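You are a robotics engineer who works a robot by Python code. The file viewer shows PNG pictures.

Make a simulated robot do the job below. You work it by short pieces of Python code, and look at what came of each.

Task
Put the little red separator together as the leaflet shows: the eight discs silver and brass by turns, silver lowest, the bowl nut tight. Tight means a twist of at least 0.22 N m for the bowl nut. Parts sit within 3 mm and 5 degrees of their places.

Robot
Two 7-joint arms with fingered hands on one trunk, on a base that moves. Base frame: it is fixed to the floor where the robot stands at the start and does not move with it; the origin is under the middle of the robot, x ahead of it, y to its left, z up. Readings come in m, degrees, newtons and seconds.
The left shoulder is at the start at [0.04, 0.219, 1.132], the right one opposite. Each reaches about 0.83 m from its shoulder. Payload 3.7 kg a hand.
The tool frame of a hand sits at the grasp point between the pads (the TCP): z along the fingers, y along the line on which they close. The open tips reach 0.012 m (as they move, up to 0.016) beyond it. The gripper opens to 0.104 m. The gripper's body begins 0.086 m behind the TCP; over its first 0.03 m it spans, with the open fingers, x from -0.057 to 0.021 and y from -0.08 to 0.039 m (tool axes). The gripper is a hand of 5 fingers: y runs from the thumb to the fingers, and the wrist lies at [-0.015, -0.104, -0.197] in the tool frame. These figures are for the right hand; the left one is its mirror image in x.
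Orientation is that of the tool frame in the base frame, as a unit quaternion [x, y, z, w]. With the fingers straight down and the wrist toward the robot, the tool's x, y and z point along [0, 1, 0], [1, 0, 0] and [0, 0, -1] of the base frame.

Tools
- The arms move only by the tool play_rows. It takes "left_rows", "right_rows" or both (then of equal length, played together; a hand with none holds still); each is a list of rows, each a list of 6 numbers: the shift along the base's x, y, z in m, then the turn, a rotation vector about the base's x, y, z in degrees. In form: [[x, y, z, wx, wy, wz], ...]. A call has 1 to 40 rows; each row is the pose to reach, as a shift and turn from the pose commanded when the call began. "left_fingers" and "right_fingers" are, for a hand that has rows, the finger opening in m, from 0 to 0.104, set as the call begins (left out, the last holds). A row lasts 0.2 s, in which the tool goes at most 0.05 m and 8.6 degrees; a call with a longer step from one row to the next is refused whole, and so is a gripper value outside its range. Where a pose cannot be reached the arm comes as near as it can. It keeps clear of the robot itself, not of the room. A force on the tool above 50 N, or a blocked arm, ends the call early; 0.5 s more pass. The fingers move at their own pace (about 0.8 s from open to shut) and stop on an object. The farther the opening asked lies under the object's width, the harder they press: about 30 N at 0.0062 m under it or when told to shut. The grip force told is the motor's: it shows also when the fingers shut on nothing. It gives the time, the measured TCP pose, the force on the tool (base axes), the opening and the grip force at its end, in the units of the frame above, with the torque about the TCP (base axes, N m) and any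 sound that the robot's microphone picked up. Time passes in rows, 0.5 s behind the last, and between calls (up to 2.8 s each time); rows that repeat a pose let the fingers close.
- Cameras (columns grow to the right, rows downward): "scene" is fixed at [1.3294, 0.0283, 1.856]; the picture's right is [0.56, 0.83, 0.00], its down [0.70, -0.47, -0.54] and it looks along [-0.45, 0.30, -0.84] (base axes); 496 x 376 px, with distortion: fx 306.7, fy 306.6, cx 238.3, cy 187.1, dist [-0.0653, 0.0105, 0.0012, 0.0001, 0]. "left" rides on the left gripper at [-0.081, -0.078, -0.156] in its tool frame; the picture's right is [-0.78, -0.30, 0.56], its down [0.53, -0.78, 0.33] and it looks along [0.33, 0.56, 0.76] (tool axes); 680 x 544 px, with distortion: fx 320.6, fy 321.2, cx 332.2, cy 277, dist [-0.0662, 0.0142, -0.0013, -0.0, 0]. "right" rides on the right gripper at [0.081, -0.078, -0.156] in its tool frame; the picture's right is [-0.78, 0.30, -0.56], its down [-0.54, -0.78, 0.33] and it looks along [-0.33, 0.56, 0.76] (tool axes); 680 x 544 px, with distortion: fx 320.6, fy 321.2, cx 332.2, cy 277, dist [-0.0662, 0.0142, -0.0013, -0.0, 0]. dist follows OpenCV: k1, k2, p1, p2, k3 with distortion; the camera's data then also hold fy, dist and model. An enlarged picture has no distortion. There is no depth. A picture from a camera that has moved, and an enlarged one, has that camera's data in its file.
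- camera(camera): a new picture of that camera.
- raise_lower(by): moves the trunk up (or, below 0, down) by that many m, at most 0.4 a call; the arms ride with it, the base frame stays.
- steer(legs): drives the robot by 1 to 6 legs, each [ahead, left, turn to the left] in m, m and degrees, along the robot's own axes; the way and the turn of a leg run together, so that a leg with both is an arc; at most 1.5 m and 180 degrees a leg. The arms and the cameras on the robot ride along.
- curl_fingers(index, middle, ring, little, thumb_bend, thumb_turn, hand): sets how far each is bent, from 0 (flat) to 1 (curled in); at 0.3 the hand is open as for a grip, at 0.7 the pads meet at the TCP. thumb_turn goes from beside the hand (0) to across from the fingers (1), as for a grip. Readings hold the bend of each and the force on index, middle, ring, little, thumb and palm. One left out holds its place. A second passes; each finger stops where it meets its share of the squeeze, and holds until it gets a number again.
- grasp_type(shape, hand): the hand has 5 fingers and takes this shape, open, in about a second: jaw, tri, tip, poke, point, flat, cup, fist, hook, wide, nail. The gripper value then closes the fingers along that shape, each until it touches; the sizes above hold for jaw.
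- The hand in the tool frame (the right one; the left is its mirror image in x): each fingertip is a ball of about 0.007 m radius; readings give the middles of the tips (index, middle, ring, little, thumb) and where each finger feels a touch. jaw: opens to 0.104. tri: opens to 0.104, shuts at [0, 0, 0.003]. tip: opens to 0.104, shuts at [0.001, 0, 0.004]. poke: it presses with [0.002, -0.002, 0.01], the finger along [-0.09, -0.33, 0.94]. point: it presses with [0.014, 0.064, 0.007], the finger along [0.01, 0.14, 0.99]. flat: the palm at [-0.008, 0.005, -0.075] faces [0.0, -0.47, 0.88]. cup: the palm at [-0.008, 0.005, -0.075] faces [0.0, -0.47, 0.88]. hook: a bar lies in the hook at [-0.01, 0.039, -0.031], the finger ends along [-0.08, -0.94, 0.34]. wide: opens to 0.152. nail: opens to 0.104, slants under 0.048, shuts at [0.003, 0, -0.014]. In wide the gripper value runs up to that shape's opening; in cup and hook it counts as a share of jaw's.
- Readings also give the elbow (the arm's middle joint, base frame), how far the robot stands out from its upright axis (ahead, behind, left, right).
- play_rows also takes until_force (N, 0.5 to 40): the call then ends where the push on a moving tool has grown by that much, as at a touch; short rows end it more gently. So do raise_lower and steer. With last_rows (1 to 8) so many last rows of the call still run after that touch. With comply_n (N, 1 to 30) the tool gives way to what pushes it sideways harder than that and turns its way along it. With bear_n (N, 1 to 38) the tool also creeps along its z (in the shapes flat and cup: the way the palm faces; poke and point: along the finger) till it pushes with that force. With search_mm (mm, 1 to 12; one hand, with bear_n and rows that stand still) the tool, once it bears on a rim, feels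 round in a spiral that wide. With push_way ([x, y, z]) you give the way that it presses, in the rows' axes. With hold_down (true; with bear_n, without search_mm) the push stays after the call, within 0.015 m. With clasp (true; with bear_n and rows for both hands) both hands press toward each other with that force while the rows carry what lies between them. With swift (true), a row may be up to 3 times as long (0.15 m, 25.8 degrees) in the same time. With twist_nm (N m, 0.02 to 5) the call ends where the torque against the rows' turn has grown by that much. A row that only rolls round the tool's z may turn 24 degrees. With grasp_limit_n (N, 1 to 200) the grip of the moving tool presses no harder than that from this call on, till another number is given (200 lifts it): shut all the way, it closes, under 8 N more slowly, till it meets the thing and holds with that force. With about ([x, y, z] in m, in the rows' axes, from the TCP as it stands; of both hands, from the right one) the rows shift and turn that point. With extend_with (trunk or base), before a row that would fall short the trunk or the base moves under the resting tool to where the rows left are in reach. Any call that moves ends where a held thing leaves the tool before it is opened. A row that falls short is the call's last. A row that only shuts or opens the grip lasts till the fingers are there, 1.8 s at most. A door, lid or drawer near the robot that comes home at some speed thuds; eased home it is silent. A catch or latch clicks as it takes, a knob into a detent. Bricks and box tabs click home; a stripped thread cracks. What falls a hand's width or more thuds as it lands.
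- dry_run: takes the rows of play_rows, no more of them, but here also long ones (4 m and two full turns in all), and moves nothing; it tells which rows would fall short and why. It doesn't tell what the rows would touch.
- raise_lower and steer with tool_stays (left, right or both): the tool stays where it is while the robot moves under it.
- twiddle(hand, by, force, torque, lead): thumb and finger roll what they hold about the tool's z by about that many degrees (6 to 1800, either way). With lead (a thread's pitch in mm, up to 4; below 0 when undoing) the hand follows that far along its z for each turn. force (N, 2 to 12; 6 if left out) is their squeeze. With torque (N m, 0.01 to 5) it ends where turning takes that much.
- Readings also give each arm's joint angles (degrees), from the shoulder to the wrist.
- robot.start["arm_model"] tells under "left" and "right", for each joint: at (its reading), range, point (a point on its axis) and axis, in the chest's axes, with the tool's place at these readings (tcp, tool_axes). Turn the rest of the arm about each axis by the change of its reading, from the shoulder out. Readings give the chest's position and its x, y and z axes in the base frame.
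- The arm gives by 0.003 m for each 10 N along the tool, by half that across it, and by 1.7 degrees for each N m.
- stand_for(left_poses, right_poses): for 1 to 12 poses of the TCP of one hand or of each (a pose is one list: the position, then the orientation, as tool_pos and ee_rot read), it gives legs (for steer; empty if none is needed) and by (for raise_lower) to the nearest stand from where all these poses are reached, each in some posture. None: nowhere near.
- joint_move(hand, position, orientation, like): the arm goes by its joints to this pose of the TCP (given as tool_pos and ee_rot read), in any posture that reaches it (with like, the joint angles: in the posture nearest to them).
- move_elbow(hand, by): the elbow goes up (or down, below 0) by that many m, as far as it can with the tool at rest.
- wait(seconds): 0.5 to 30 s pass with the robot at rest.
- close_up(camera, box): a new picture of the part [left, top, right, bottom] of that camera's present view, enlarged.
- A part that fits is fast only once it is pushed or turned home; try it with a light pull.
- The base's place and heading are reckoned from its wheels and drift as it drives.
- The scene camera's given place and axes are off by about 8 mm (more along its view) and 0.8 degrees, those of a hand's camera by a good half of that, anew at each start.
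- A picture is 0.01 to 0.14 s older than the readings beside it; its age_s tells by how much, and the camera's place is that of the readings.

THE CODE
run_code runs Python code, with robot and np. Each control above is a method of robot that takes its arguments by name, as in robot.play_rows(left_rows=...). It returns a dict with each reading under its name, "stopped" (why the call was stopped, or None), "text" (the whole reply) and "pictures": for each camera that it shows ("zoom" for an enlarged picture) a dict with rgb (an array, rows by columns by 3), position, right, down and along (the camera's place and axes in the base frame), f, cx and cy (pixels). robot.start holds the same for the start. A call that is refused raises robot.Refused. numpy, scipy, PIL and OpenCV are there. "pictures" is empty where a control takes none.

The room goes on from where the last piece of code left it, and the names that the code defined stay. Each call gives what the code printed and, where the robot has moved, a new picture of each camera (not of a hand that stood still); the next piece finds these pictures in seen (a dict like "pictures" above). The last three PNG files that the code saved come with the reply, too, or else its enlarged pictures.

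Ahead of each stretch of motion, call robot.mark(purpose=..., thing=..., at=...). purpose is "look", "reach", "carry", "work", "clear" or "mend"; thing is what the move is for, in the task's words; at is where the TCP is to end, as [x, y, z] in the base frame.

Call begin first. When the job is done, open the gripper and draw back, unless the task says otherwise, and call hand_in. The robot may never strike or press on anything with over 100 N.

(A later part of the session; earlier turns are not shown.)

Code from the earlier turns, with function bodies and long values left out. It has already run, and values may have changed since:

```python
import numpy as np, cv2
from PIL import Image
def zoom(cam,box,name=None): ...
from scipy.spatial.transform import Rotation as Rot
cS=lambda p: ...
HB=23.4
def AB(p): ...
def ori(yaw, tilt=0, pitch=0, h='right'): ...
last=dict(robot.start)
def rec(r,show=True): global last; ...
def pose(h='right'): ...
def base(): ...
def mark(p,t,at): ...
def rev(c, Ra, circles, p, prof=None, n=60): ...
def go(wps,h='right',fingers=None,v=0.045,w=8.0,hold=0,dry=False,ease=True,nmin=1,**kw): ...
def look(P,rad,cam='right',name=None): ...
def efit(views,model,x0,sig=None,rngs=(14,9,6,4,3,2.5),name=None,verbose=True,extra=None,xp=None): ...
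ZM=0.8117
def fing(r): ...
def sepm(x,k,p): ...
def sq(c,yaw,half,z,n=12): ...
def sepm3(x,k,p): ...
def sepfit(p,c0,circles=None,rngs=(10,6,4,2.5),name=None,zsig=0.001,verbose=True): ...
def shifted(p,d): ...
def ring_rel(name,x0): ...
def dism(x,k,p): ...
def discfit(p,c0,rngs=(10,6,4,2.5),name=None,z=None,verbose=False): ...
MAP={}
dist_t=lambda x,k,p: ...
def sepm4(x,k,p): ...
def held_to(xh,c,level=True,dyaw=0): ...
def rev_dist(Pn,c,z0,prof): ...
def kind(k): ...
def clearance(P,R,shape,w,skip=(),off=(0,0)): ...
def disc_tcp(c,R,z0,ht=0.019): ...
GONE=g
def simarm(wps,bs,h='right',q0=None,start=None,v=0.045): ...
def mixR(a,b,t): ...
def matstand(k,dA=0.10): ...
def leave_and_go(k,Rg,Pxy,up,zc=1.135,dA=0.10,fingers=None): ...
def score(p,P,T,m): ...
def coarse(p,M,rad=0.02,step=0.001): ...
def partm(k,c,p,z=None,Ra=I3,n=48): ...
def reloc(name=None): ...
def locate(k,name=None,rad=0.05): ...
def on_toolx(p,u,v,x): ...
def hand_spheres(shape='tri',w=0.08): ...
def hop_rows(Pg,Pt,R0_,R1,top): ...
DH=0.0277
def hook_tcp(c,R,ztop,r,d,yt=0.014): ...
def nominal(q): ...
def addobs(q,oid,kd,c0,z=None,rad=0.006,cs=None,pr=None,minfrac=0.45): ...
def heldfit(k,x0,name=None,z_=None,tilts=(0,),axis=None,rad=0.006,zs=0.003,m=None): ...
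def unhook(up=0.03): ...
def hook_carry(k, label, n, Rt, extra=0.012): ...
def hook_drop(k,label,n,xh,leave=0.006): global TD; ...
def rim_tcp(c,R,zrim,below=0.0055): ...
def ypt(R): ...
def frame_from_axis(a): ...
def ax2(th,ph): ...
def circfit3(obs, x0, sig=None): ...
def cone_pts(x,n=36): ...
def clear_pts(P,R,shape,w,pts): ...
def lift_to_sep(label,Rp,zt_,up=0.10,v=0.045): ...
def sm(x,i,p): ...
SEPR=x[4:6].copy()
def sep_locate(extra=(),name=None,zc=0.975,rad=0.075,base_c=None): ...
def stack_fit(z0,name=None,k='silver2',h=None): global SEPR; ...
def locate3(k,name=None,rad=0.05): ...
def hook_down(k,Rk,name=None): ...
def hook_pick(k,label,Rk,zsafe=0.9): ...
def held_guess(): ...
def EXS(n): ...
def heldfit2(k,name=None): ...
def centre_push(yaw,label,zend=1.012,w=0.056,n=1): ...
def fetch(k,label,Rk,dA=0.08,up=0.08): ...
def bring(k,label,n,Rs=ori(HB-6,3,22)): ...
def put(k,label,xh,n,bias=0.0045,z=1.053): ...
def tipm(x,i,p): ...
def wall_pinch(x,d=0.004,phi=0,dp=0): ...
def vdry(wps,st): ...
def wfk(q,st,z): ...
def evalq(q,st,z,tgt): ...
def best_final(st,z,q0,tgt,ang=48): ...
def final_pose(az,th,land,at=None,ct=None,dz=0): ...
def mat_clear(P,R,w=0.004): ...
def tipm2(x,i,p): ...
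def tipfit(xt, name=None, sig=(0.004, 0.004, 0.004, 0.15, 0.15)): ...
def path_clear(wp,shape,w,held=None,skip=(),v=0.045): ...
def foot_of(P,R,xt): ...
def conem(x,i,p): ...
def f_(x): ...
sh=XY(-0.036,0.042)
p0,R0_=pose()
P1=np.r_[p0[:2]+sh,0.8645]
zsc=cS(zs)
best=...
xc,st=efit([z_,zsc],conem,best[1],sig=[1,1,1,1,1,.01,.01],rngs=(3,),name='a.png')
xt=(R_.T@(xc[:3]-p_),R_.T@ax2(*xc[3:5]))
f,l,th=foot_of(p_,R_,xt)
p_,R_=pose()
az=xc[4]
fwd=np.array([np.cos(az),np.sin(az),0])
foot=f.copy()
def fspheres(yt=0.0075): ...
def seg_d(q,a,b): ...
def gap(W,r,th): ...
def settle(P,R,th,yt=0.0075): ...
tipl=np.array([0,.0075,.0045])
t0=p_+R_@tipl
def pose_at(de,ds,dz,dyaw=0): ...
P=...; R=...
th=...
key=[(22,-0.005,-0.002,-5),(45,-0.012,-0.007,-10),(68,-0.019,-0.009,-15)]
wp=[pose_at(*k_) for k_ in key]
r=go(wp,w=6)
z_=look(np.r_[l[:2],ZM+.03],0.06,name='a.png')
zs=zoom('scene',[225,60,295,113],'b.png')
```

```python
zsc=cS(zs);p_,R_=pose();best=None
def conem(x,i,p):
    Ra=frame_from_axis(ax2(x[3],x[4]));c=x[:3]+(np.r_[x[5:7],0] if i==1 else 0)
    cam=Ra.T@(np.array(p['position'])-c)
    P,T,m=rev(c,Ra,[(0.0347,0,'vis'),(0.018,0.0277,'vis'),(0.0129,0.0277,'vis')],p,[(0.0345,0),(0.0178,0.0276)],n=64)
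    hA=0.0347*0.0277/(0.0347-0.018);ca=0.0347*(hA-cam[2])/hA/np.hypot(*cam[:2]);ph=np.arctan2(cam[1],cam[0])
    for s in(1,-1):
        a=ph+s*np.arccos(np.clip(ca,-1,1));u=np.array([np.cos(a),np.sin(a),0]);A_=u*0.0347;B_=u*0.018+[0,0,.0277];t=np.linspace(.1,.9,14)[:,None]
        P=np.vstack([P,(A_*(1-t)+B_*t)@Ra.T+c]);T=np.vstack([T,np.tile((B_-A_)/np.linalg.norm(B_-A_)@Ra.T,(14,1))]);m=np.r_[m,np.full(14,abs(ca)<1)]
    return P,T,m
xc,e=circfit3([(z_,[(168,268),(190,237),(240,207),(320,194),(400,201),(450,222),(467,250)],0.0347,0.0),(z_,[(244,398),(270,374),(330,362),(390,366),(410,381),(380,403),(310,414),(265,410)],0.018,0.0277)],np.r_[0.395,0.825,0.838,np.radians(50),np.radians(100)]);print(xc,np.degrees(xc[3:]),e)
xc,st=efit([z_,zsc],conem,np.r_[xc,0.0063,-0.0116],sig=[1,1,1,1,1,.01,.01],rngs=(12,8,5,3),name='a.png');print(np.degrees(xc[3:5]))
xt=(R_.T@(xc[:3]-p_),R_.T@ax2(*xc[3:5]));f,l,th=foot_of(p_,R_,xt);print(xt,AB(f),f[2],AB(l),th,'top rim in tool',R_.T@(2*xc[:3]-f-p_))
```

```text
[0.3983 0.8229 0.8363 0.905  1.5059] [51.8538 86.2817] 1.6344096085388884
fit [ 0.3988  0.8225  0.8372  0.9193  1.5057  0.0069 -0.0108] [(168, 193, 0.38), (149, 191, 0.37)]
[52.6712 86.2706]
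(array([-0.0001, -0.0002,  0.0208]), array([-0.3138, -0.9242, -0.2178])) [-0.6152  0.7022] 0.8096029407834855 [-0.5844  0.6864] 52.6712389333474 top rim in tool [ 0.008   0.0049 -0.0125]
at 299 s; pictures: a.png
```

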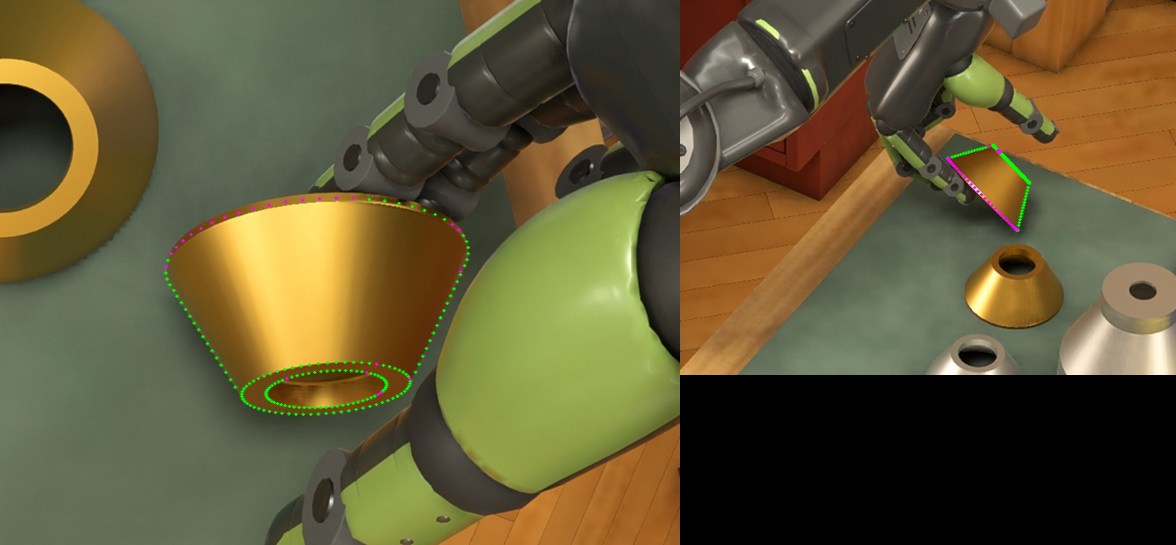

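```python
az=xc[4];foot=f.copy();th=52.5
for yt in(.0075,.015,.025,.035,.045,.052,.059): th,i,cl=settle(p_,R_,th,yt);print(yt,th,i%18,cl)
r=go([(p_,None)],fingers=0.095);fing(r)
z_=look(np.r_[l[:2],ZM+.02],0.065,name='a.png')
zs=zoom('scene',[225,60,295,113],'b.png')
```

```text
0.0075 53.0 3 0.0297
0.015 48.5 2 0.0264
0.025 42.0 1 0.0219
0.035 34.5 0 0.0175
0.045 23.5 0 0.0131
0.052 1.0 0 0.01
0.059 1.0 0 0.0069
t 299.9 stop: None | pos [0.3947 0.8141 0.8558] F [0.6 0.5 0.6] w 0.0955 gf 0.0
   q [  46.2   12.8  -59.9   95.3 -126.1  115.3   36.6] elbow AB [-0.335  0.589] 1.0086 base [0.0262, 0.6128, 33.2] chest z 1.2178
[0.1, 0.0, 0.1, 0.0, 0.1, 0.0] [0.008, 0.0512, 0.005] [-0.0091, 0.054, 0.0039] [0.0004, -0.0553, 0.0033] None
at 300 s; pictures: scene, right, a.png, b.png
```

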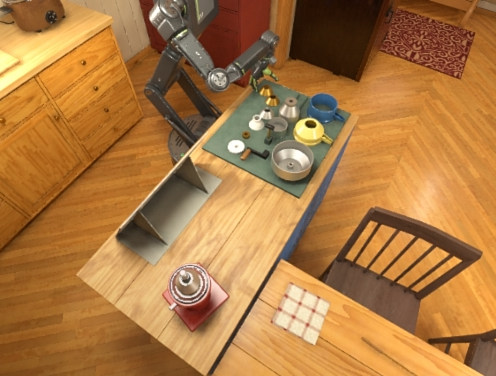

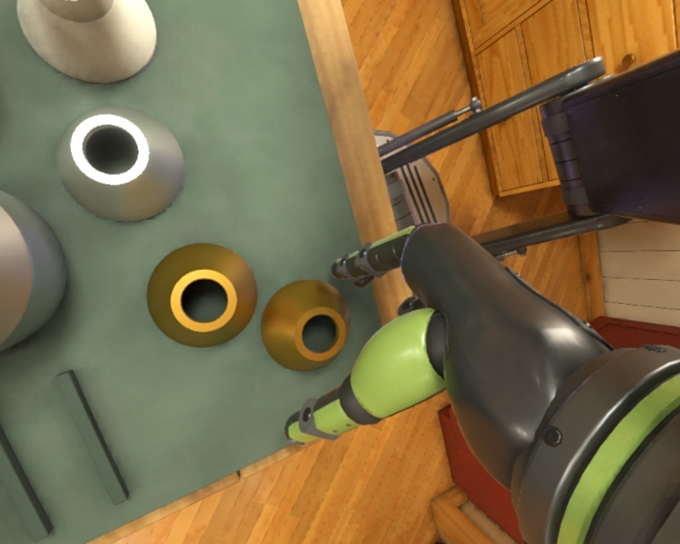

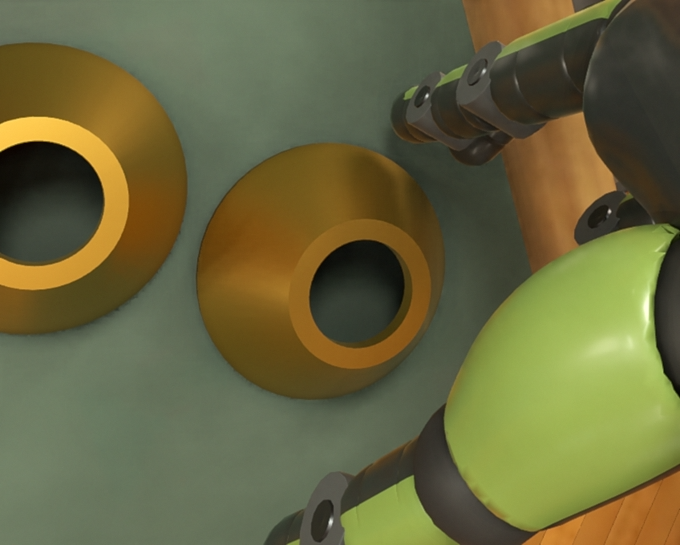

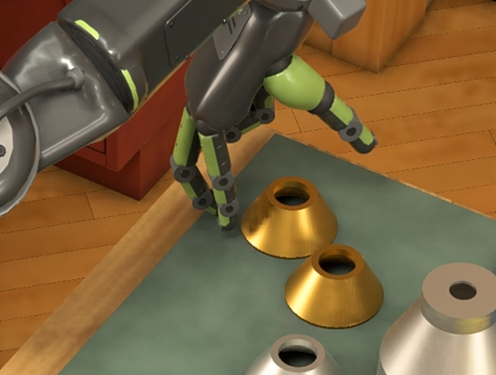

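```python
GONE.discard('brassA');MAP['brassA']=l[:2].copy();x,st=locate3('brassA');x,st=locate3('brassA');locate3('brassB');locate3('silver1')
k='brassA';label='sixth disc (brass)'
for y_ in(5,-10,-25,-40): Rk=ori(HB+y_,0,15);print(y_,clearance(hook_tcp(MAP[k],Rk,ZM+DH,.006,.0075),Rk,'tri',0.014,skip=(k,)))
Rk=ori(HB+5,0,15);Ph=hook_tcp(MAP[k],Rk,ZM+DH,-0.001,-0.016);p0,R0_=pose()
wp1=[(p0+[0,0,.045],mixR(R0_,Rk,.04)),(np.r_[Ph[:2]*.5+p0[:2]*.5,0.915],mixR(R0_,Rk,.4))];wp2=[(Ph+[0,0,.03],mixR(R0_,Rk,.9)),(Ph,Rk)]
path_clear(wp1,'tri',0.095);simarm(wp1+wp2,base());go(wp1+wp2,dry=True);print([ypt(mixR(R0_,Rk,t)) for t in(0,.25,.5,.75,1)])
```

```text
brassA [0.3945 0.8103 0.812 ] [-0.0034  0.0014] [(18, 144, 0.47)]
brassA [0.3955 0.8154 0.8116] [0.001  0.0051] [(139, 144, 0.41)]
brassB [0.4689 0.7988 0.8118] [-0.0057  0.0041] [(143, 144, 0.3)]
silver1 [0.5233 0.7236 0.8122] [-0.0021  0.002 ] [(137, 144, 0.4)]
5 (np.float64(0.0172), 'brassB')
-10 (np.float64(0.0129), 'brassB')
-25 (np.float64(0.0119), 'brassB')
-40 (np.float64(0.0127), 'brassB')
hand (np.float64(0.0231), 'brassA') mat 0.0273 held (9, '')
arm axis to leaflet 0.315 at 1 / 20 ik err 0.0 q end [  89.   10. -130.  116. -155.   87.  -47.] elbow [-0.36  0.66] 1.2
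20 rows: every row is in reach
[array([-140.3,   -0.2,  -26.3]), array([-101.4,   11.4,  -18.4]), array([-66.1,  15.2,  -5.6]), array([-31.6,  11. ,   7.1]), array([ 5., -0., 15.])]
at 300 s; pictures: scene, 699_zoom.png, 701_zoom.png, 703_zoom.png
```

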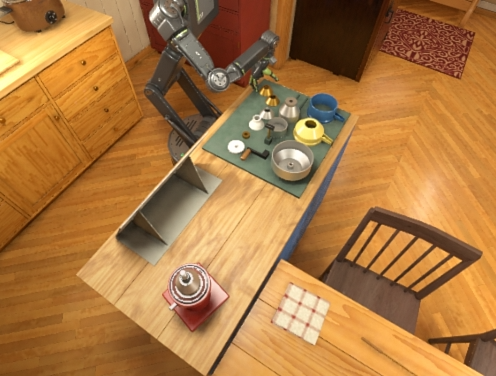

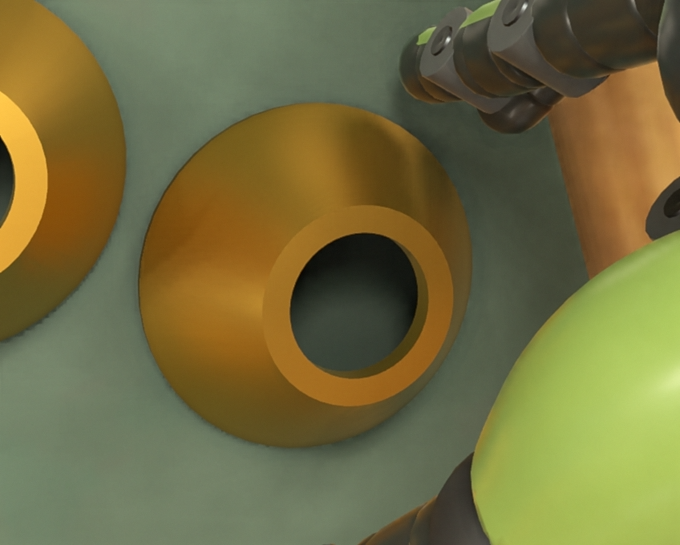

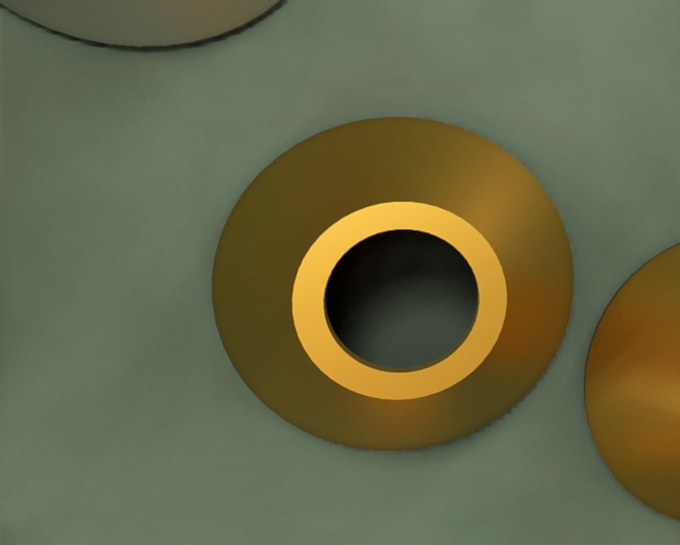

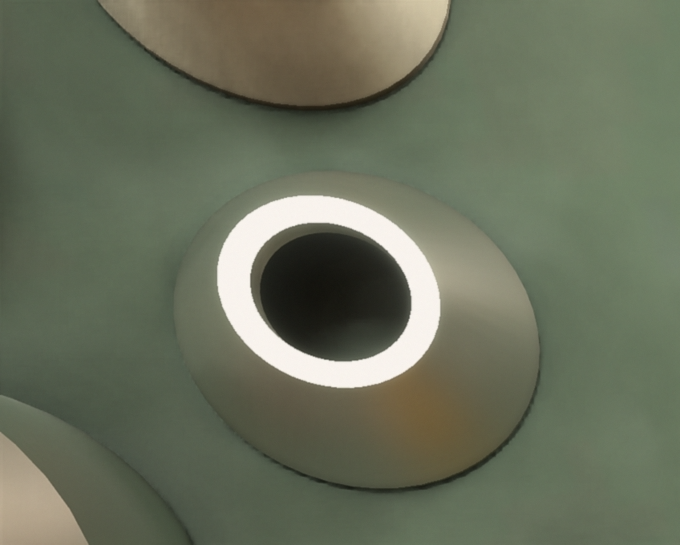

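```python
mark('reach',label,hook_tcp(MAP[k],Rk,ZM+DH,.0055,.0075))
r=go(wp1);assert not r['stopped']
r=go(wp2,fingers=0.014,grasp_limit_n=2);fing(r);assert not r['stopped']
print(r['right_width'])
hook_down(k,Rk,'b.png')
z_=look(np.r_[MAP[k],ZM+.02],0.055,name='a.png')
```

```text
t 302.3 stop: None | pos [0.3997 0.818  0.914 ] F [ 0.2  0.3 -0.2] w 0.0955 gf 0.1
   q [  87.6    9.6 -105.8  103.  -106.3  102.4   10.8] elbow AB [-0.367  0.668] 1.1958 base [0.0262, 0.6128, 33.2] chest z 1.2144
t 305.4 stop: None | pos [0.4049 0.8207 0.8619] F [-0.5  0.8  0. ] w 0.0126 gf 0.0
   q [  88.3   11.8 -128.9  118.1 -156.2   88.9  -47.3] elbow AB [-0.353  0.665] 1.1945 base [0.0262, 0.6128, 33.2] chest z 1.2157
[0.0, 0.0, 0.0, 0.0, 0.0, 0.1] [0.0077, 0.0145, 0.0043] [-0.0089, 0.015, 0.0041] [-0.0014, -0.0146, 0.0031] None
0.0126
brassA [0.3997 0.8155 0.8118] [0.0042 0.    ] [(108, 130, 0.33)]
t 307.3 stop: None | pos [0.4168 0.8246 0.8386] F [-0.3  0.1  0.2] w 0.0126 gf 0.0
   q [  84.1   12.7 -129.2  113.6 -160.3   86.9  -48.8] elbow AB [-0.345  0.666] 1.1707 base [0.0262, 0.6128, 33.2] chest z 1.2163
t 308.2 stop: None | pos [0.4181 0.8234 0.8385] F [-0.2 -0.3  0.5] w 0.003 gf 1.9
   q [  84.1   12.7 -129.3  113.5 -160.4   86.7  -48.8] elbow AB [-0.345  0.666] 1.1707 base [0.0262, 0.6128, 33.2] chest z 1.2163
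[0.6, 1.0, 0.1, 0.0, 1.5, 0.0] [0.0083, 0.0091, 0.0039] [-0.0082, 0.0093, 0.0037] [0.0, -0.0101, 0.003] [[0.0076, 0.0041, 0.0064], [-0.0085, 0.0031, 0.0062], None, None, [0.0, -0.0044, 0.0026]]
at 308 s; pictures: scene, right, b.png, a.png
```

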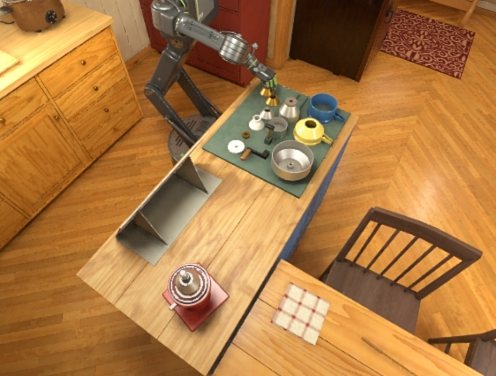

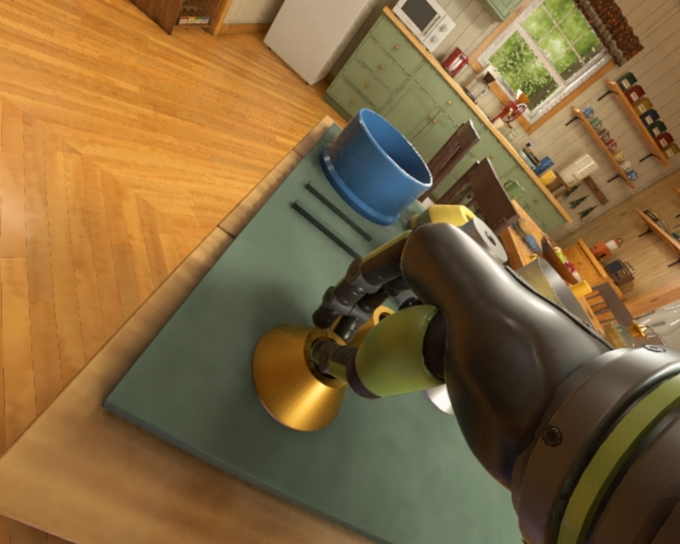

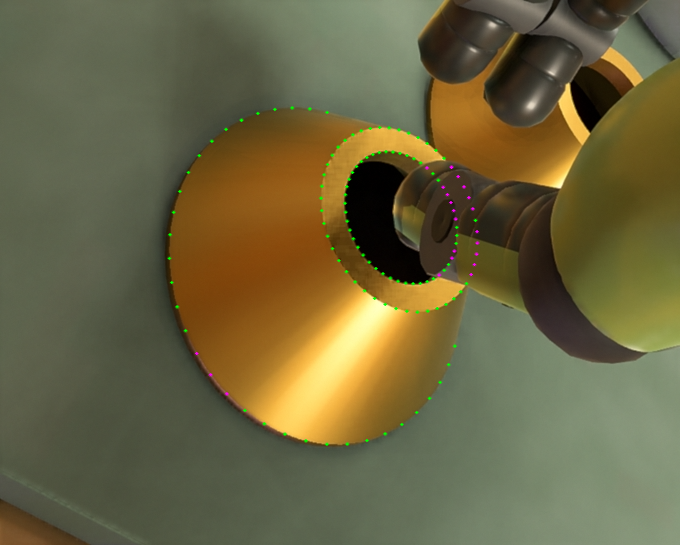

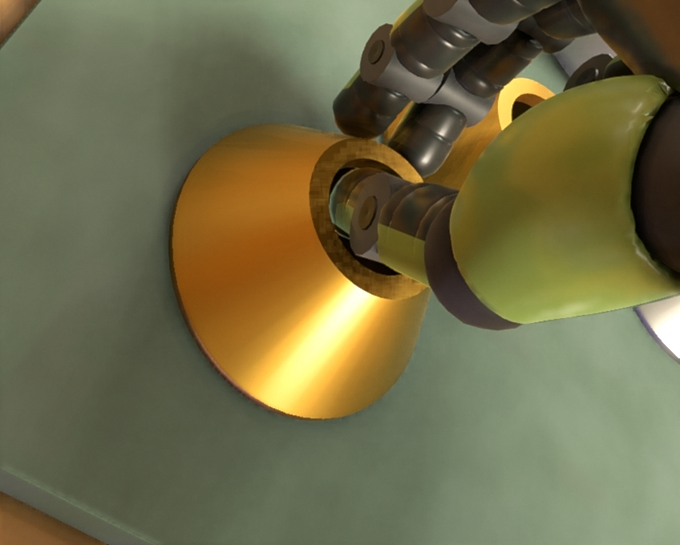

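```python
xh=bring('brassA',label,5)
z_=put('brassA',label,xh,5,z=1.054)
```

```text
18 rows: every row is in reach
t 312.9 stop: None | pos [0.7909 0.6564 1.1356] F [-0.3 -0.2  0.9] w 0.0038 gf 2.1
   q [ 113.4   57.3 -112.4   86.5 -125.7   47.7 -116.8] elbow AB [-0.121  0.565] 1.2858 base [0.0262, 0.6128, 33.2] chest z 1.217
[0.7, 1.1, 0.0, 0.1, 2.0, 0.1] [0.0083, 0.0091, 0.0039] [-0.0082, 0.0093, 0.0037] [0.0008, -0.0098, 0.0033] [[0.0062, 0.0041, 0.005], [-0.008, 0.0031, 0.0045], None, None, [-0.0005, -0.0029, 0.0025]]
held [0.7786 0.654  1.109 ] tilt [ 2.9 -0.4] rel tcp [-0.0123 -0.0024 -0.0266] hub in tool [ 0.0003 -0.0117 -0.0059] [(97, 127, 0.49)]
t 317.3 stop: None | pos [1.0628 0.0402 1.1357] F [0.2 0.3 0.2] w 0.0038 gf 1.8
   q [ 113.4   57.3 -112.4   86.5 -125.6   47.7 -116.8] elbow AB [0.552 0.571] 1.2848 base [0.3006, -0.004, 33.9] chest z 1.2156
[0.7, 1.1, 0.1, 0.0, 2.1, 0.0] [0.0083, 0.0091, 0.0039] [-0.0082, 0.0093, 0.0037] [0.0008, -0.0098, 0.0033] [[0.0067, 0.0037, 0.0047], [-0.0069, 0.0027, 0.0059], None, None, [-0.0013, -0.0029, 0.0018]]
sep [1.0484 0.0381 0.0003] [ 0.     -0.0002] [(151, 210, 0.28)]
held [1.0504 0.0377 1.1092] tilt [ 3.  -0.3] rel tcp [-0.0124 -0.0025 -0.0265] hub in tool [ 0.0004 -0.0117 -0.0059] [(92, 127, 0.46)]
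[1.0566 0.0405 1.0803] [-4.7 -0.1 20.7]
6 rows: every row is in reach
t 318.9 stop: None | pos [1.0572 0.0418 1.0801] F [ 0.1  0.7 -0.9] w 0.0038 gf 1.8
   q [ 107.8   57.3 -113.5   88.6 -133.3   47.  -110.7] elbow AB [0.554 0.577] 1.2666 base [0.3007, -0.004, 33.9] chest z 1.2156
[0.7, 1.1, 0.0, 0.0, 2.0, 0.0] [0.0083, 0.0091, 0.0039] [-0.0082, 0.0093, 0.0037] [0.0008, -0.0098, 0.0033] [[0.0073, 0.0041, 0.0046], [-0.0073, 0.0031, 0.0048], None, None, [-0.0007, -0.0024, 0.0018]]
sep [1.0491 0.0392 0.0001] [0.0007 0.0011] [(135, 202, 0.3)]
held [1.0447 0.0381 1.0538] tilt [ 0.2 -0.1] rel tcp [-0.0125 -0.0037 -0.0263] hub in tool [ 0.0004 -0.0117 -0.006 ] [(91, 127, 0.46)]
hub-sep [-0.0044 -0.0011] along -0.004542962454993723
t 320.0 stop: None | pos [1.0572 0.0416 1.0805] F [-0.3  0.1  1. ] w 0.0124 gf 0.1
   q [ 107.9   57.3 -113.5   88.6 -133.3   47.1 -110.8] elbow AB [0.549 0.578] 1.2657 base [0.3007, -0.004, 33.9] chest z 1.2156
[0.0, 0.0, 0.0, 0.0, 0.0, 0.1] [0.0087, 0.0132, 0.0044] [-0.008, 0.0134, 0.0035] [-0.0001, -0.0146, 0.0032] None
at 320 s; pictures: scene, right, left, b.png, a.png
```

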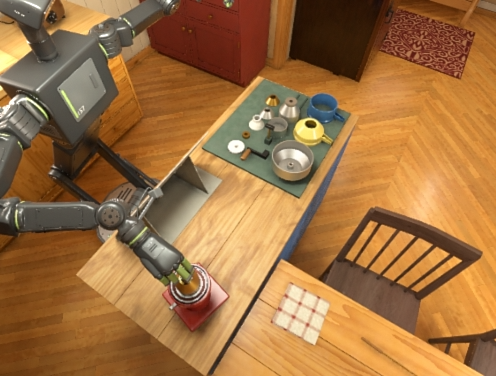

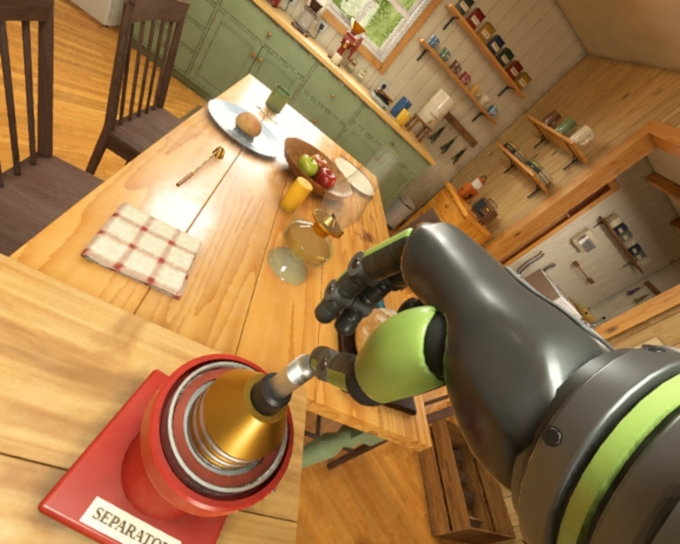

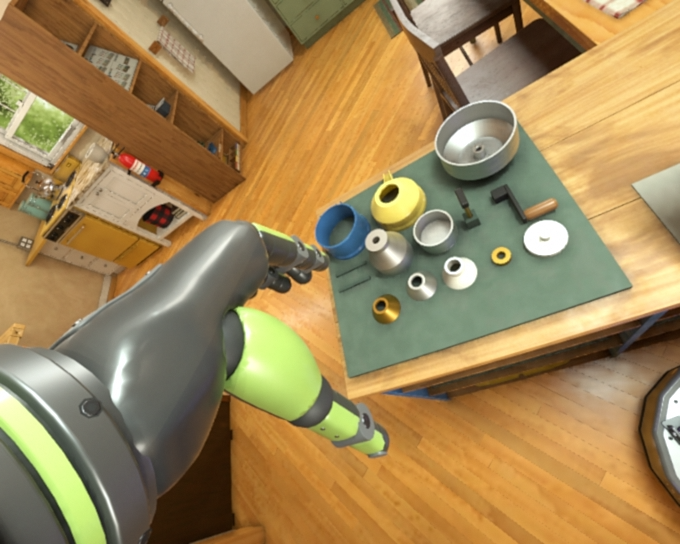

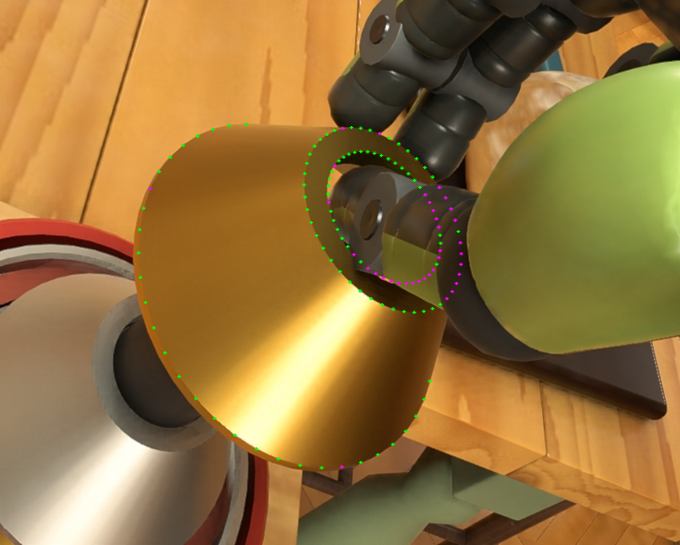

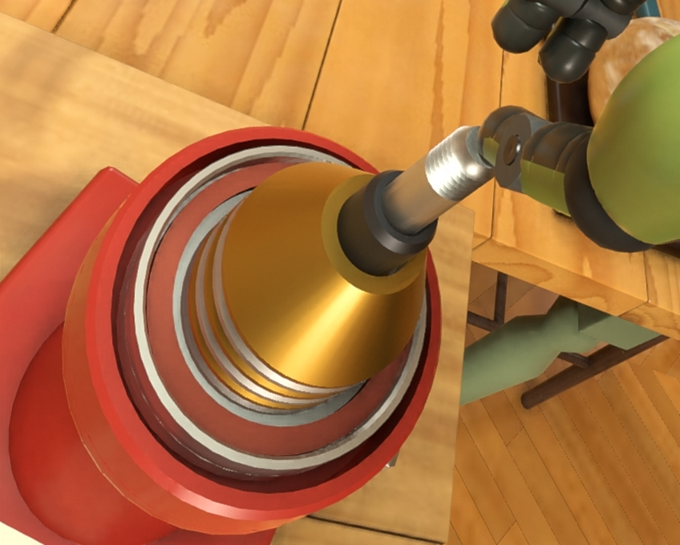

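```python
PITCH=0.006
x,st=stack_fit(0.980,'b.png')
k='silver1'
for y_ in(15,5,-10,-20,-30,-45): Rk=ori(HB+y_,0,15);print(y_,clearance(hook_tcp(MAP[k],Rk,ZM+DH,.006,.0075),Rk,'tri',0.014,skip=(k,)),clearance(hook_tcp(MAP[k],Rk,ZM+DH,-.001,-.03),Rk,'tri',0.014,skip=(k,)))
```

```text
stack [ 1.0492  0.039   0.9793 -0.0007 -0.0007] [(221, 251, 0.28)]
15 (np.float64(0.0063), 'hood') (np.float64(0.0236), 'hood')
5 (np.float64(0.006), 'hood') (np.float64(0.0229), 'hood')
-10 (np.float64(0.0089), 'hood') (np.float64(0.0238), 'hood')
-20 (np.float64(0.0127), 'hood') (np.float64(0.0256), 'hood')
-30 (np.float64(0.0177), 'hood') (np.float64(0.0283), 'hood')
-45 (np.float64(0.0224), 'cup') (np.float64(0.0335), 'hood')
at 320 s; pictures: b.png
```

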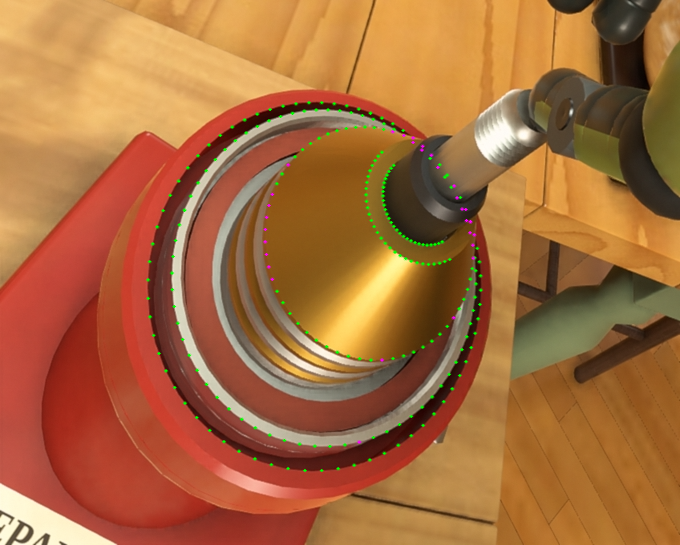

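```python
def hand_spheres(shape='tri',w=0.08):
    S=[]
    def chain(pts,r,n=3):
        for a,b in zip(pts[:-1],pts[1:]):
            for t in np.linspace(0,1,n+1): S.append((*(np.array(a)*(1-t)+np.array(b)*t),r))
    yt=w/2+0.007;k=(0.06-yt)/0.05
    def ext(x,xm,dz=0):
        dip=(x,yt+0.003+0.0125*k,-0.016+0.006*k+dz);chain([(xm,0.030,-0.070+dz),((x+xm)/2,yt-0.003+0.0315*k,-0.040+0.009*k+dz),dip],0.0092);chain([dip,(x,yt,0.004+dz)],0.0072)
    def curl(x,xm,dz=0): chain([(xm,0.028,-0.070+dz),(x,0.023,-0.033+dz),(x,-0.003,-0.036+dz),(x,-0.006,-0.052+dz)],0.0095)
    if shape=='tri': ext(.0085,.011);ext(-.0085,-.009);curl(-.026,-.029,-.006);curl(-.041,-.047,-.016)
    elif shape=='tip': ext(0,.011);curl(-.010,-.009);curl(-.026,-.029,-.006);curl(-.041,-.047,-.016)
    else: ext(.006,.011);ext(-.011,-.009);ext(-.028,-.029,-.004);ext(-.043,-.047,-.022)
    ip=(0,-0.017-0.7*yt,-0.02);chain([(0,-yt,0.003),ip],0.0075);chain([ip,(0.001,-0.027-0.45*yt,-0.046)],0.010);chain([(0.003,-0.028-0.3*yt,-0.060),(0.005,-0.03,-0.085)],0.018)
    for x_ in(0.005,-0.018,-0.041): chain([(x_,0.022,-0.080),(x_,-0.02,-0.10),(x_*.6-.006,-0.055,-0.125)],0.017)
    chain([(-.015,-.06,-.135),(-.015,-.104,-.197)],0.042);chain([(.081,-.078,-.156),(.09,-.09,-.175)],0.026)
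    return np.array(S)
for y_ in(-20,-30,-38,-45): Rk=ori(HB+y_,0,15);print(y_,clearance(hook_tcp(MAP[k],Rk,ZM+DH,.006,.0075),Rk,'tri',0.014,skip=(k,)))
assert abs(x[2]-0.980)<0.002
label='seventh disc (silver)'
fetch('silver1',label,ori(HB-35,0,15),dA=0.03,up=0.035)
```

```text
-20 (np.float64(0.0087), 'hood')
-30 (np.float64(0.0142), 'cup')
-38 (np.float64(0.0153), 'cup')
-45 (np.float64(0.0144), 'cup')
13 rows: every row is in reach
t 323.7 stop: None | pos [0.7546 0.2231 1.1348] F [ 0.6 -0.1  0.1] w 0.0115 gf 0.0
   q [ 121.1    8.5 -109.6   98.2 -102.4  104.4  -54.6] elbow AB [0.309 0.63 ] 1.3734 base [0.3007, -0.004, 33.9] chest z 1.2149
t 327.2 stop: None | pos [0.5409 0.719  1.1342] F [-1.3  1.1  0. ] w 0.0115 gf 0.0
   q [ 121.2    8.8 -109.7   98.4 -102.4  104.3  -54.6] elbow AB [-0.23   0.628] 1.3731 base [0.0851, 0.4975, 32.9] chest z 1.2158
reloc [ 0.0051 -0.0041  0.0018] [(367, 442, 0.59)] ['silver1', 'brassB', 'topdisc', 'nut', 'cup', 'float']
(np.float64(0.0148), 'cup')
8 rows: every row is in reach
t 329.8 stop: None | pos [0.5404 0.7136 0.8612] F [-0.4 -0.9  0.5] w 0.0115 gf 0.0
   q [  87.     2.1 -123.4   89.5 -128.2   96.5  -37.2] elbow AB [-0.27   0.663] 1.1892 base [0.0866, 0.5004, 32.8] chest z 1.2141
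silver1 [0.528  0.7166 0.8118] [-0.0002 -0.0028] [(107, 130, 0.35)]
t 331.4 stop: None | pos [0.5451 0.7148 0.841 ] F [-0.1  0.8  0.6] w 0.0115 gf 0.2
   q [  84.6    1.6 -125.    86.5 -129.8   94.5  -37. ] elbow AB [-0.271  0.663] 1.1764 base [0.0866, 0.5004, 32.8] chest z 1.2141
t 332.3 stop: None | pos [0.5451 0.7148 0.8412] F [0.2 0.1 0.6] w 0.0008 gf 1.7
   q [  84.6    1.6 -125.    86.6 -129.8   94.5  -37. ] elbow AB [-0.271  0.663] 1.1764 base [0.0866, 0.5004, 32.8] chest z 1.2141
[1.9, 0.6, 0.1, 0.1, 2.3, 0.0] [0.0095, 0.0067, 0.0056] [-0.0089, 0.007, 0.0036] [-0.0001, -0.0106, 0.0031] [[0.0068, 0.0023, 0.0063], [-0.0061, 0.0022, 0.0062], None, None, [0.0005, -0.0046, 0.0019]]
at 332 s; pictures: scene, right, left, a.png
```

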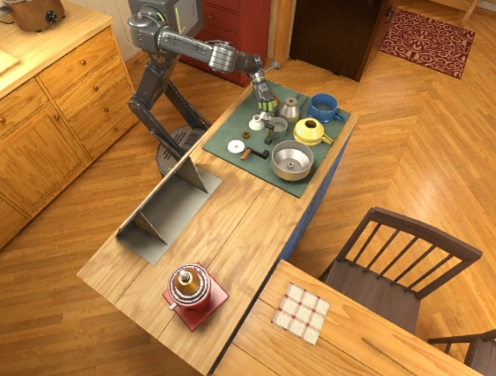

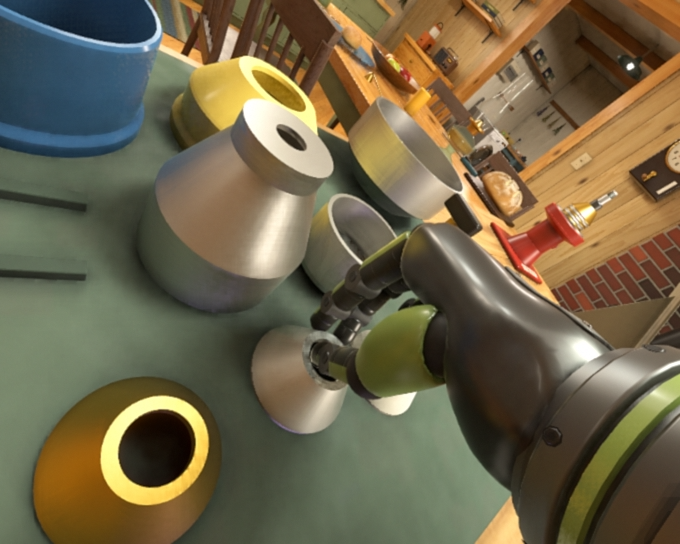

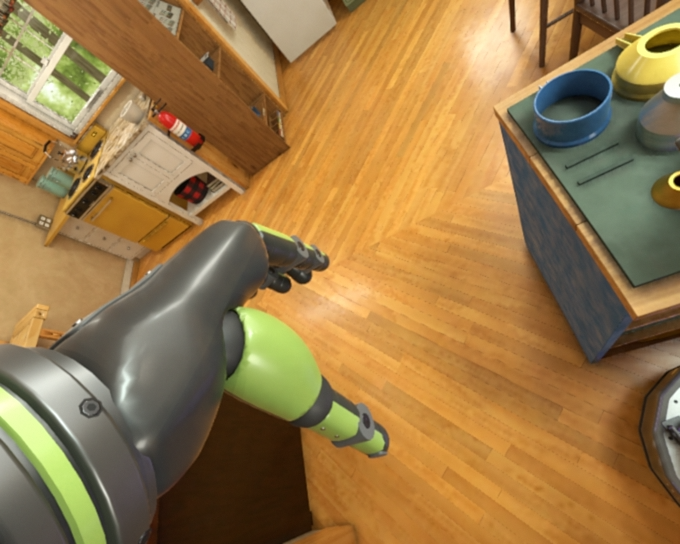

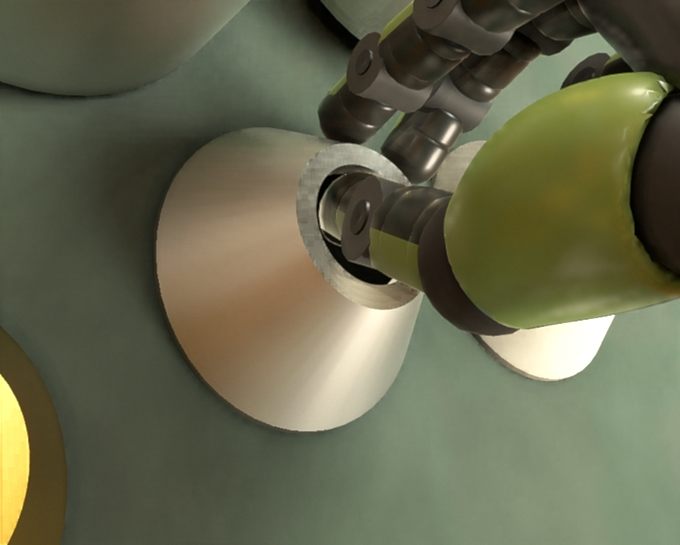

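```python
SIDE={'sep':look(np.r_[SEPR,0.93],0.16),'hood':look(np.r_[MAP['hood'],ZM+.045],0.065),'blue':look(np.r_[MAP['blue'],ZM+.03],0.09),'yellow':look(np.r_[MAP['yellow'],ZM+.03],0.09),'MAP':{k_:v.copy() for k_,v in MAP.items()}}
xh=bring('silver1',label,6)
z_=put('silver1',label,xh,6,z=1.054)
Image.fromarray(np.hstack([SIDE['sep']['rgb'],SIDE['hood']['rgb']])).save('c.png')
```

```text
17 rows: every row is in reach
t 336.6 stop: None | pos [0.8545 0.5388 1.1335] F [ 0.5  0.1 -0.5] w 0.0007 gf 1.8
   q [ 116.    54.7 -118.    84.  -124.2   44.5 -115. ] elbow AB [0.002 0.571] 1.2938 base [0.0866, 0.5004, 32.8] chest z 1.2166
[1.3, 0.5, 0.0, 0.0, 2.0, 0.0] [0.0095, 0.0067, 0.0056] [-0.0089, 0.007, 0.0036] [-0.0001, -0.0106, 0.0031] [[0.0061, 0.0022, 0.0059], [-0.0072, 0.0026, 0.0064], None, None, [0.0003, -0.0045, 0.0038]]
held [0.8437 0.5347 1.1036] tilt [ 2.5 -5.8] rel tcp [-0.0108 -0.0041 -0.0299] hub in tool [-0.0009 -0.0144 -0.0033] [(96, 129, 0.5)]
t 340.4 stop: None | pos [1.0588 0.0489 1.1336] F [-0.4  0.1  0.3] w 0.0007 gf 2.1
   q [ 116.    54.6 -118.    84.  -124.    44.6 -115. ] elbow AB [0.538 0.568] 1.2973 base [0.2915, -0.005, 33.9] chest z 1.2161
[1.3, 0.7, 0.0, 0.1, 1.9, 0.0] [0.0095, 0.0067, 0.0056] [-0.0089, 0.007, 0.0036] [-0.0001, -0.0106, 0.0031] [[0.0063, 0.0017, 0.0058], [-0.0071, 0.0018, 0.0061], None, None, [-0.0003, -0.0056, 0.0041]]
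sep [1.0427 0.0364 0.0004] [-0.0064 -0.0027] [(156, 210, 0.32)]
held [1.048  0.0447 1.1037] tilt [ 2.5 -5.6] rel tcp [-0.0108 -0.0042 -0.0299] hub in tool [-0.0009 -0.0144 -0.0032] [(98, 130, 0.46)]
[1.0521 0.0406 1.0825] [-5.4  2.3 15.9]
5 rows: every row is in reach
t 341.7 stop: None | pos [1.0525 0.0407 1.0823] F [-0.2 -0.7 -0.4] w 0.0007 gf 1.8
   q [ 112.1   54.5 -118.9   82.8 -120.6   44.1 -117.3] elbow AB [0.537 0.575] 1.2854 base [0.2915, -0.005, 33.9] chest z 1.2167
[1.4, 0.6, 0.1, 0.1, 1.9, 0.1] [0.0095, 0.0067, 0.0056] [-0.0089, 0.007, 0.0036] [-0.0001, -0.0106, 0.0031] [[0.0067, 0.0018, 0.0061], [-0.0066, 0.0026, 0.0058], None, None, [0.0001, -0.0054, 0.0036]]
sep [1.0434 0.0362 0.    ] [ 0.0007 -0.0003] [(125, 205, 0.29)]
held [1.0392 0.0353 1.0535] tilt [ 0.2 -0.8] rel tcp [-0.0133 -0.0054 -0.0288] hub in tool [-0.0009 -0.0144 -0.0031] [(98, 130, 0.47)]
hub-sep [-0.0044 -0.001 ] along -0.004527522054842965
t 343.3 stop: None | pos [1.0523 0.039  1.0826] F [-0.5  0.5 -0.8] w 0.0128 gf 0.0
   q [ 112.1   54.6 -118.9   82.7 -120.5   44.  -117.5] elbow AB [0.537 0.575] 1.2854 base [0.2915, -0.005, 33.9] chest z 1.2167
[0.0, 0.1, 0.0, 0.1, 0.0, 0.0] [0.0092, 0.0135, 0.0049] [-0.0091, 0.0141, 0.0035] [-0.0005, -0.0158, 0.0029] None
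at 343 s; pictures: scene, right, left, b.png, a.png, c.png
```

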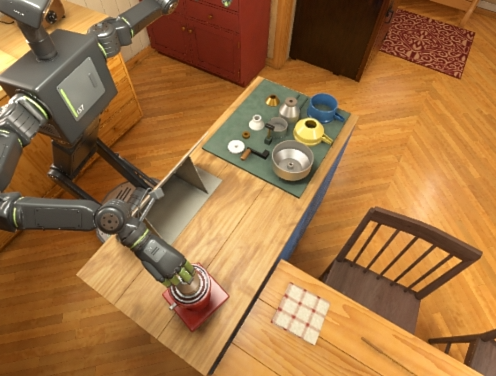

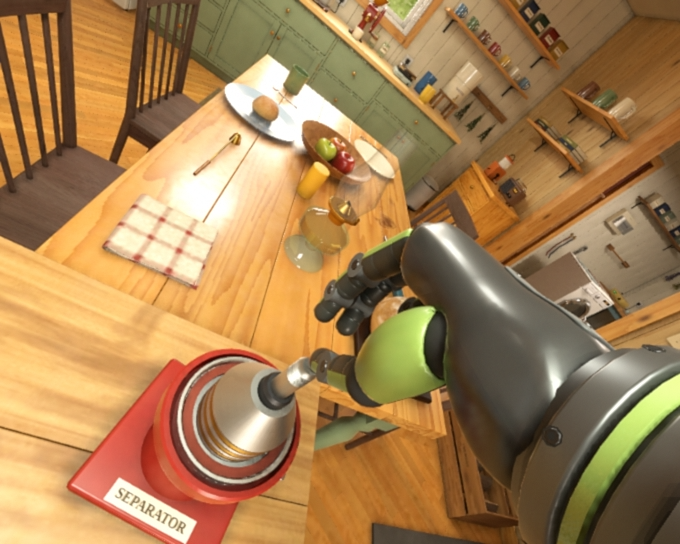

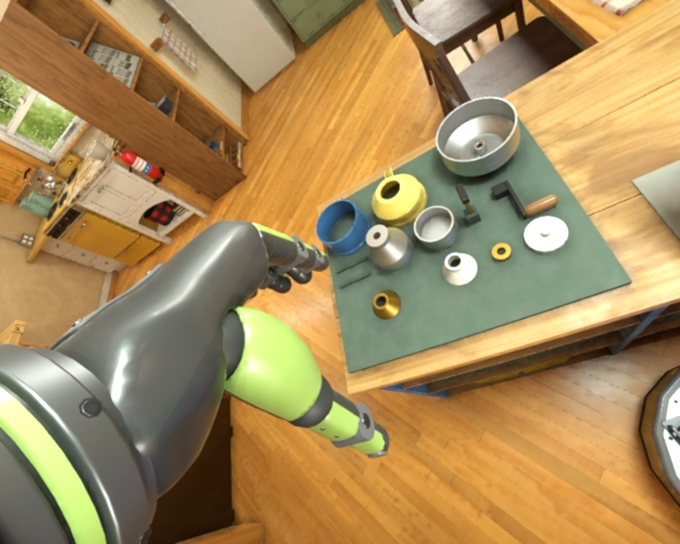

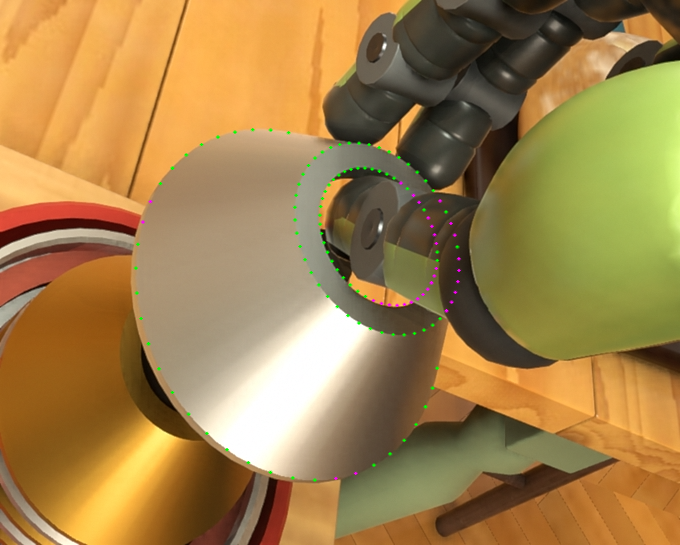

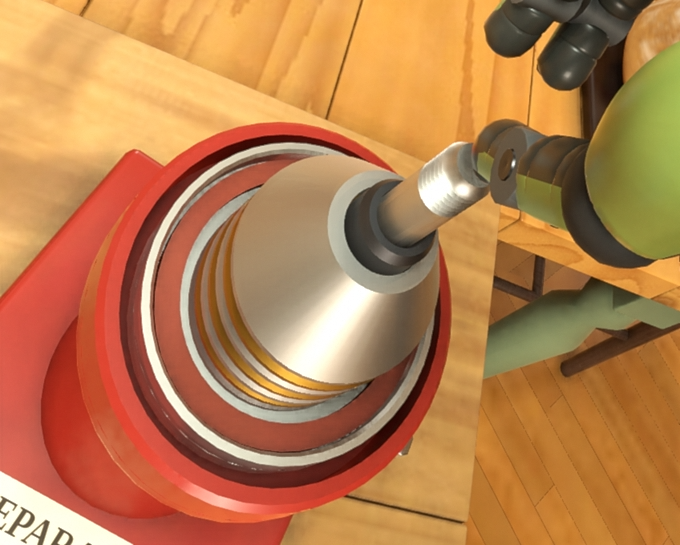

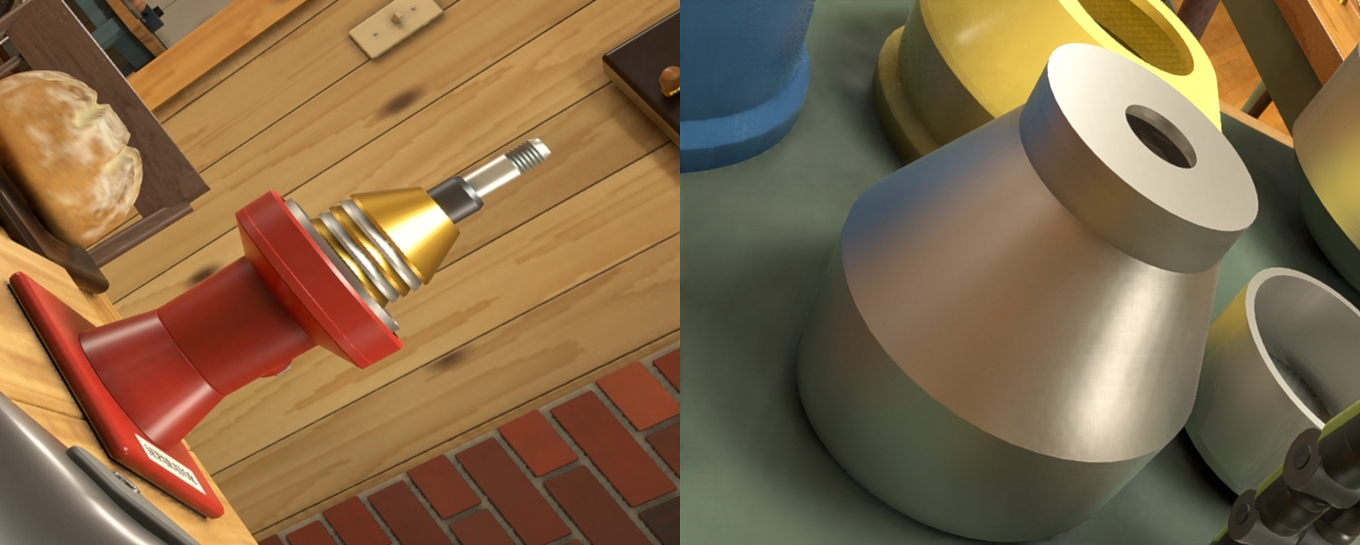

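```python
x,st=stack_fit(0.986,'b.png');assert abs(x[2]-0.9855)<0.002
def hook_down(k,Rk,name=None):
    x,st=locate3(k,name);assert st[0][0]>70
    zt=0.5*(x[2]+ZM)+DH
    r=go([(hook_tcp(MAP[k],Rk,zt,0.001,-0.007),Rk),(hook_tcp(MAP[k],Rk,zt,0.0055,0.0085),Rk)],v=0.006,until_force=3);assert not r['stopped']
    r=go([(pose()[0],None)],fingers=0.0,grasp_limit_n=2);fing(r);assert r['right_finger forces'][4]>0.8
k='brassB';label='eighth disc (brass)'
for y_ in(5,-10,-20): Rk=ori(HB+y_,0,15);print(y_,clearance(hook_tcp(MAP[k],Rk,ZM+DH,.006,.0085),Rk,'tri',0.014,skip=(k,)))
fetch(k,label,ori(HB+3,0,15),dA=0.08,up=0.035)
```

```text
stack [ 1.0427  0.0349  0.986  -0.0005 -0.0001] [(210, 253, 0.39)]
5 (np.float64(0.0272), 'hood')
-10 (np.float64(0.0232), 'hood')
-20 (np.float64(0.0232), 'hood')
14 rows: every row is in reach
t 346.7 stop: None | pos [0.7083 0.2701 1.1346] F [0.  0.4 0.1] w 0.0128 gf 0.0
   q [ 121.    15.5 -106.8  110.1 -116.2   82.6  -75. ] elbow AB [0.344 0.622] 1.372 base [0.2915, -0.005, 33.9] chest z 1.217
t 351.1 stop: None | pos [0.4854 0.7988 1.1344] F [-0.6  0.3  0.8] w 0.0128 gf 0.1
   q [ 121.    15.5 -106.8  110.1 -116.2   82.6  -75. ] elbow AB [-0.233  0.618] 1.371 base [0.0591, 0.5284, 33.0] chest z 1.2174
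reloc [-0.0076  0.0011  0.0003] [(267, 314, 0.6)] ['brassB', 'topdisc', 'nut', 'cup']
(np.float64(0.0265), 'hood')
8 rows: every row is in reach
t 353.2 stop: None | pos [0.4755 0.7997 0.8618] F [-0.1  0.6  0.7] w 0.0128 gf 0.1
   q [  88.3    6.  -125.9  101.5 -150.9   80.1  -53.2] elbow AB [-0.289  0.655] 1.1939 base [0.0591, 0.5284, 33.0] chest z 1.2174
brassB [0.4666 0.7944 0.8122] [ 0.0006 -0.0012] [(107, 130, 0.37)]
t 355.0 stop: None | pos [0.4828 0.8044 0.839 ] F [ 0.1 -0.5 -0.7] w 0.0128 gf 0.0
   q [  85.5    5.6 -127.2   97.2 -152.9   77.   -52.9] elbow AB [-0.29  0.66] 1.1799 base [0.0591, 0.5284, 33.0] chest z 1.2174
t 355.9 stop: None | pos [0.4826 0.8045 0.8392] F [0.2 0.3 0.1] w 0.003 gf 1.8
   q [  85.5    5.6 -127.2   97.2 -152.9   77.   -52.9] elbow AB [-0.29  0.66] 1.1799 base [0.0591, 0.5284, 33.0] chest z 1.2174
[1.3, 0.5, 0.0, 0.0, 1.9, 0.2] [0.009, 0.0063, 0.0037] [-0.0089, 0.0076, 0.0036] [0.0004, -0.0116, 0.0028] [[0.0078, 0.0029, 0.0057], [-0.0067, 0.0016, 0.005], None, None, [0.0009, -0.0053, 0.0012]]
at 356 s; pictures: scene, right, left, b.png, a.png
```

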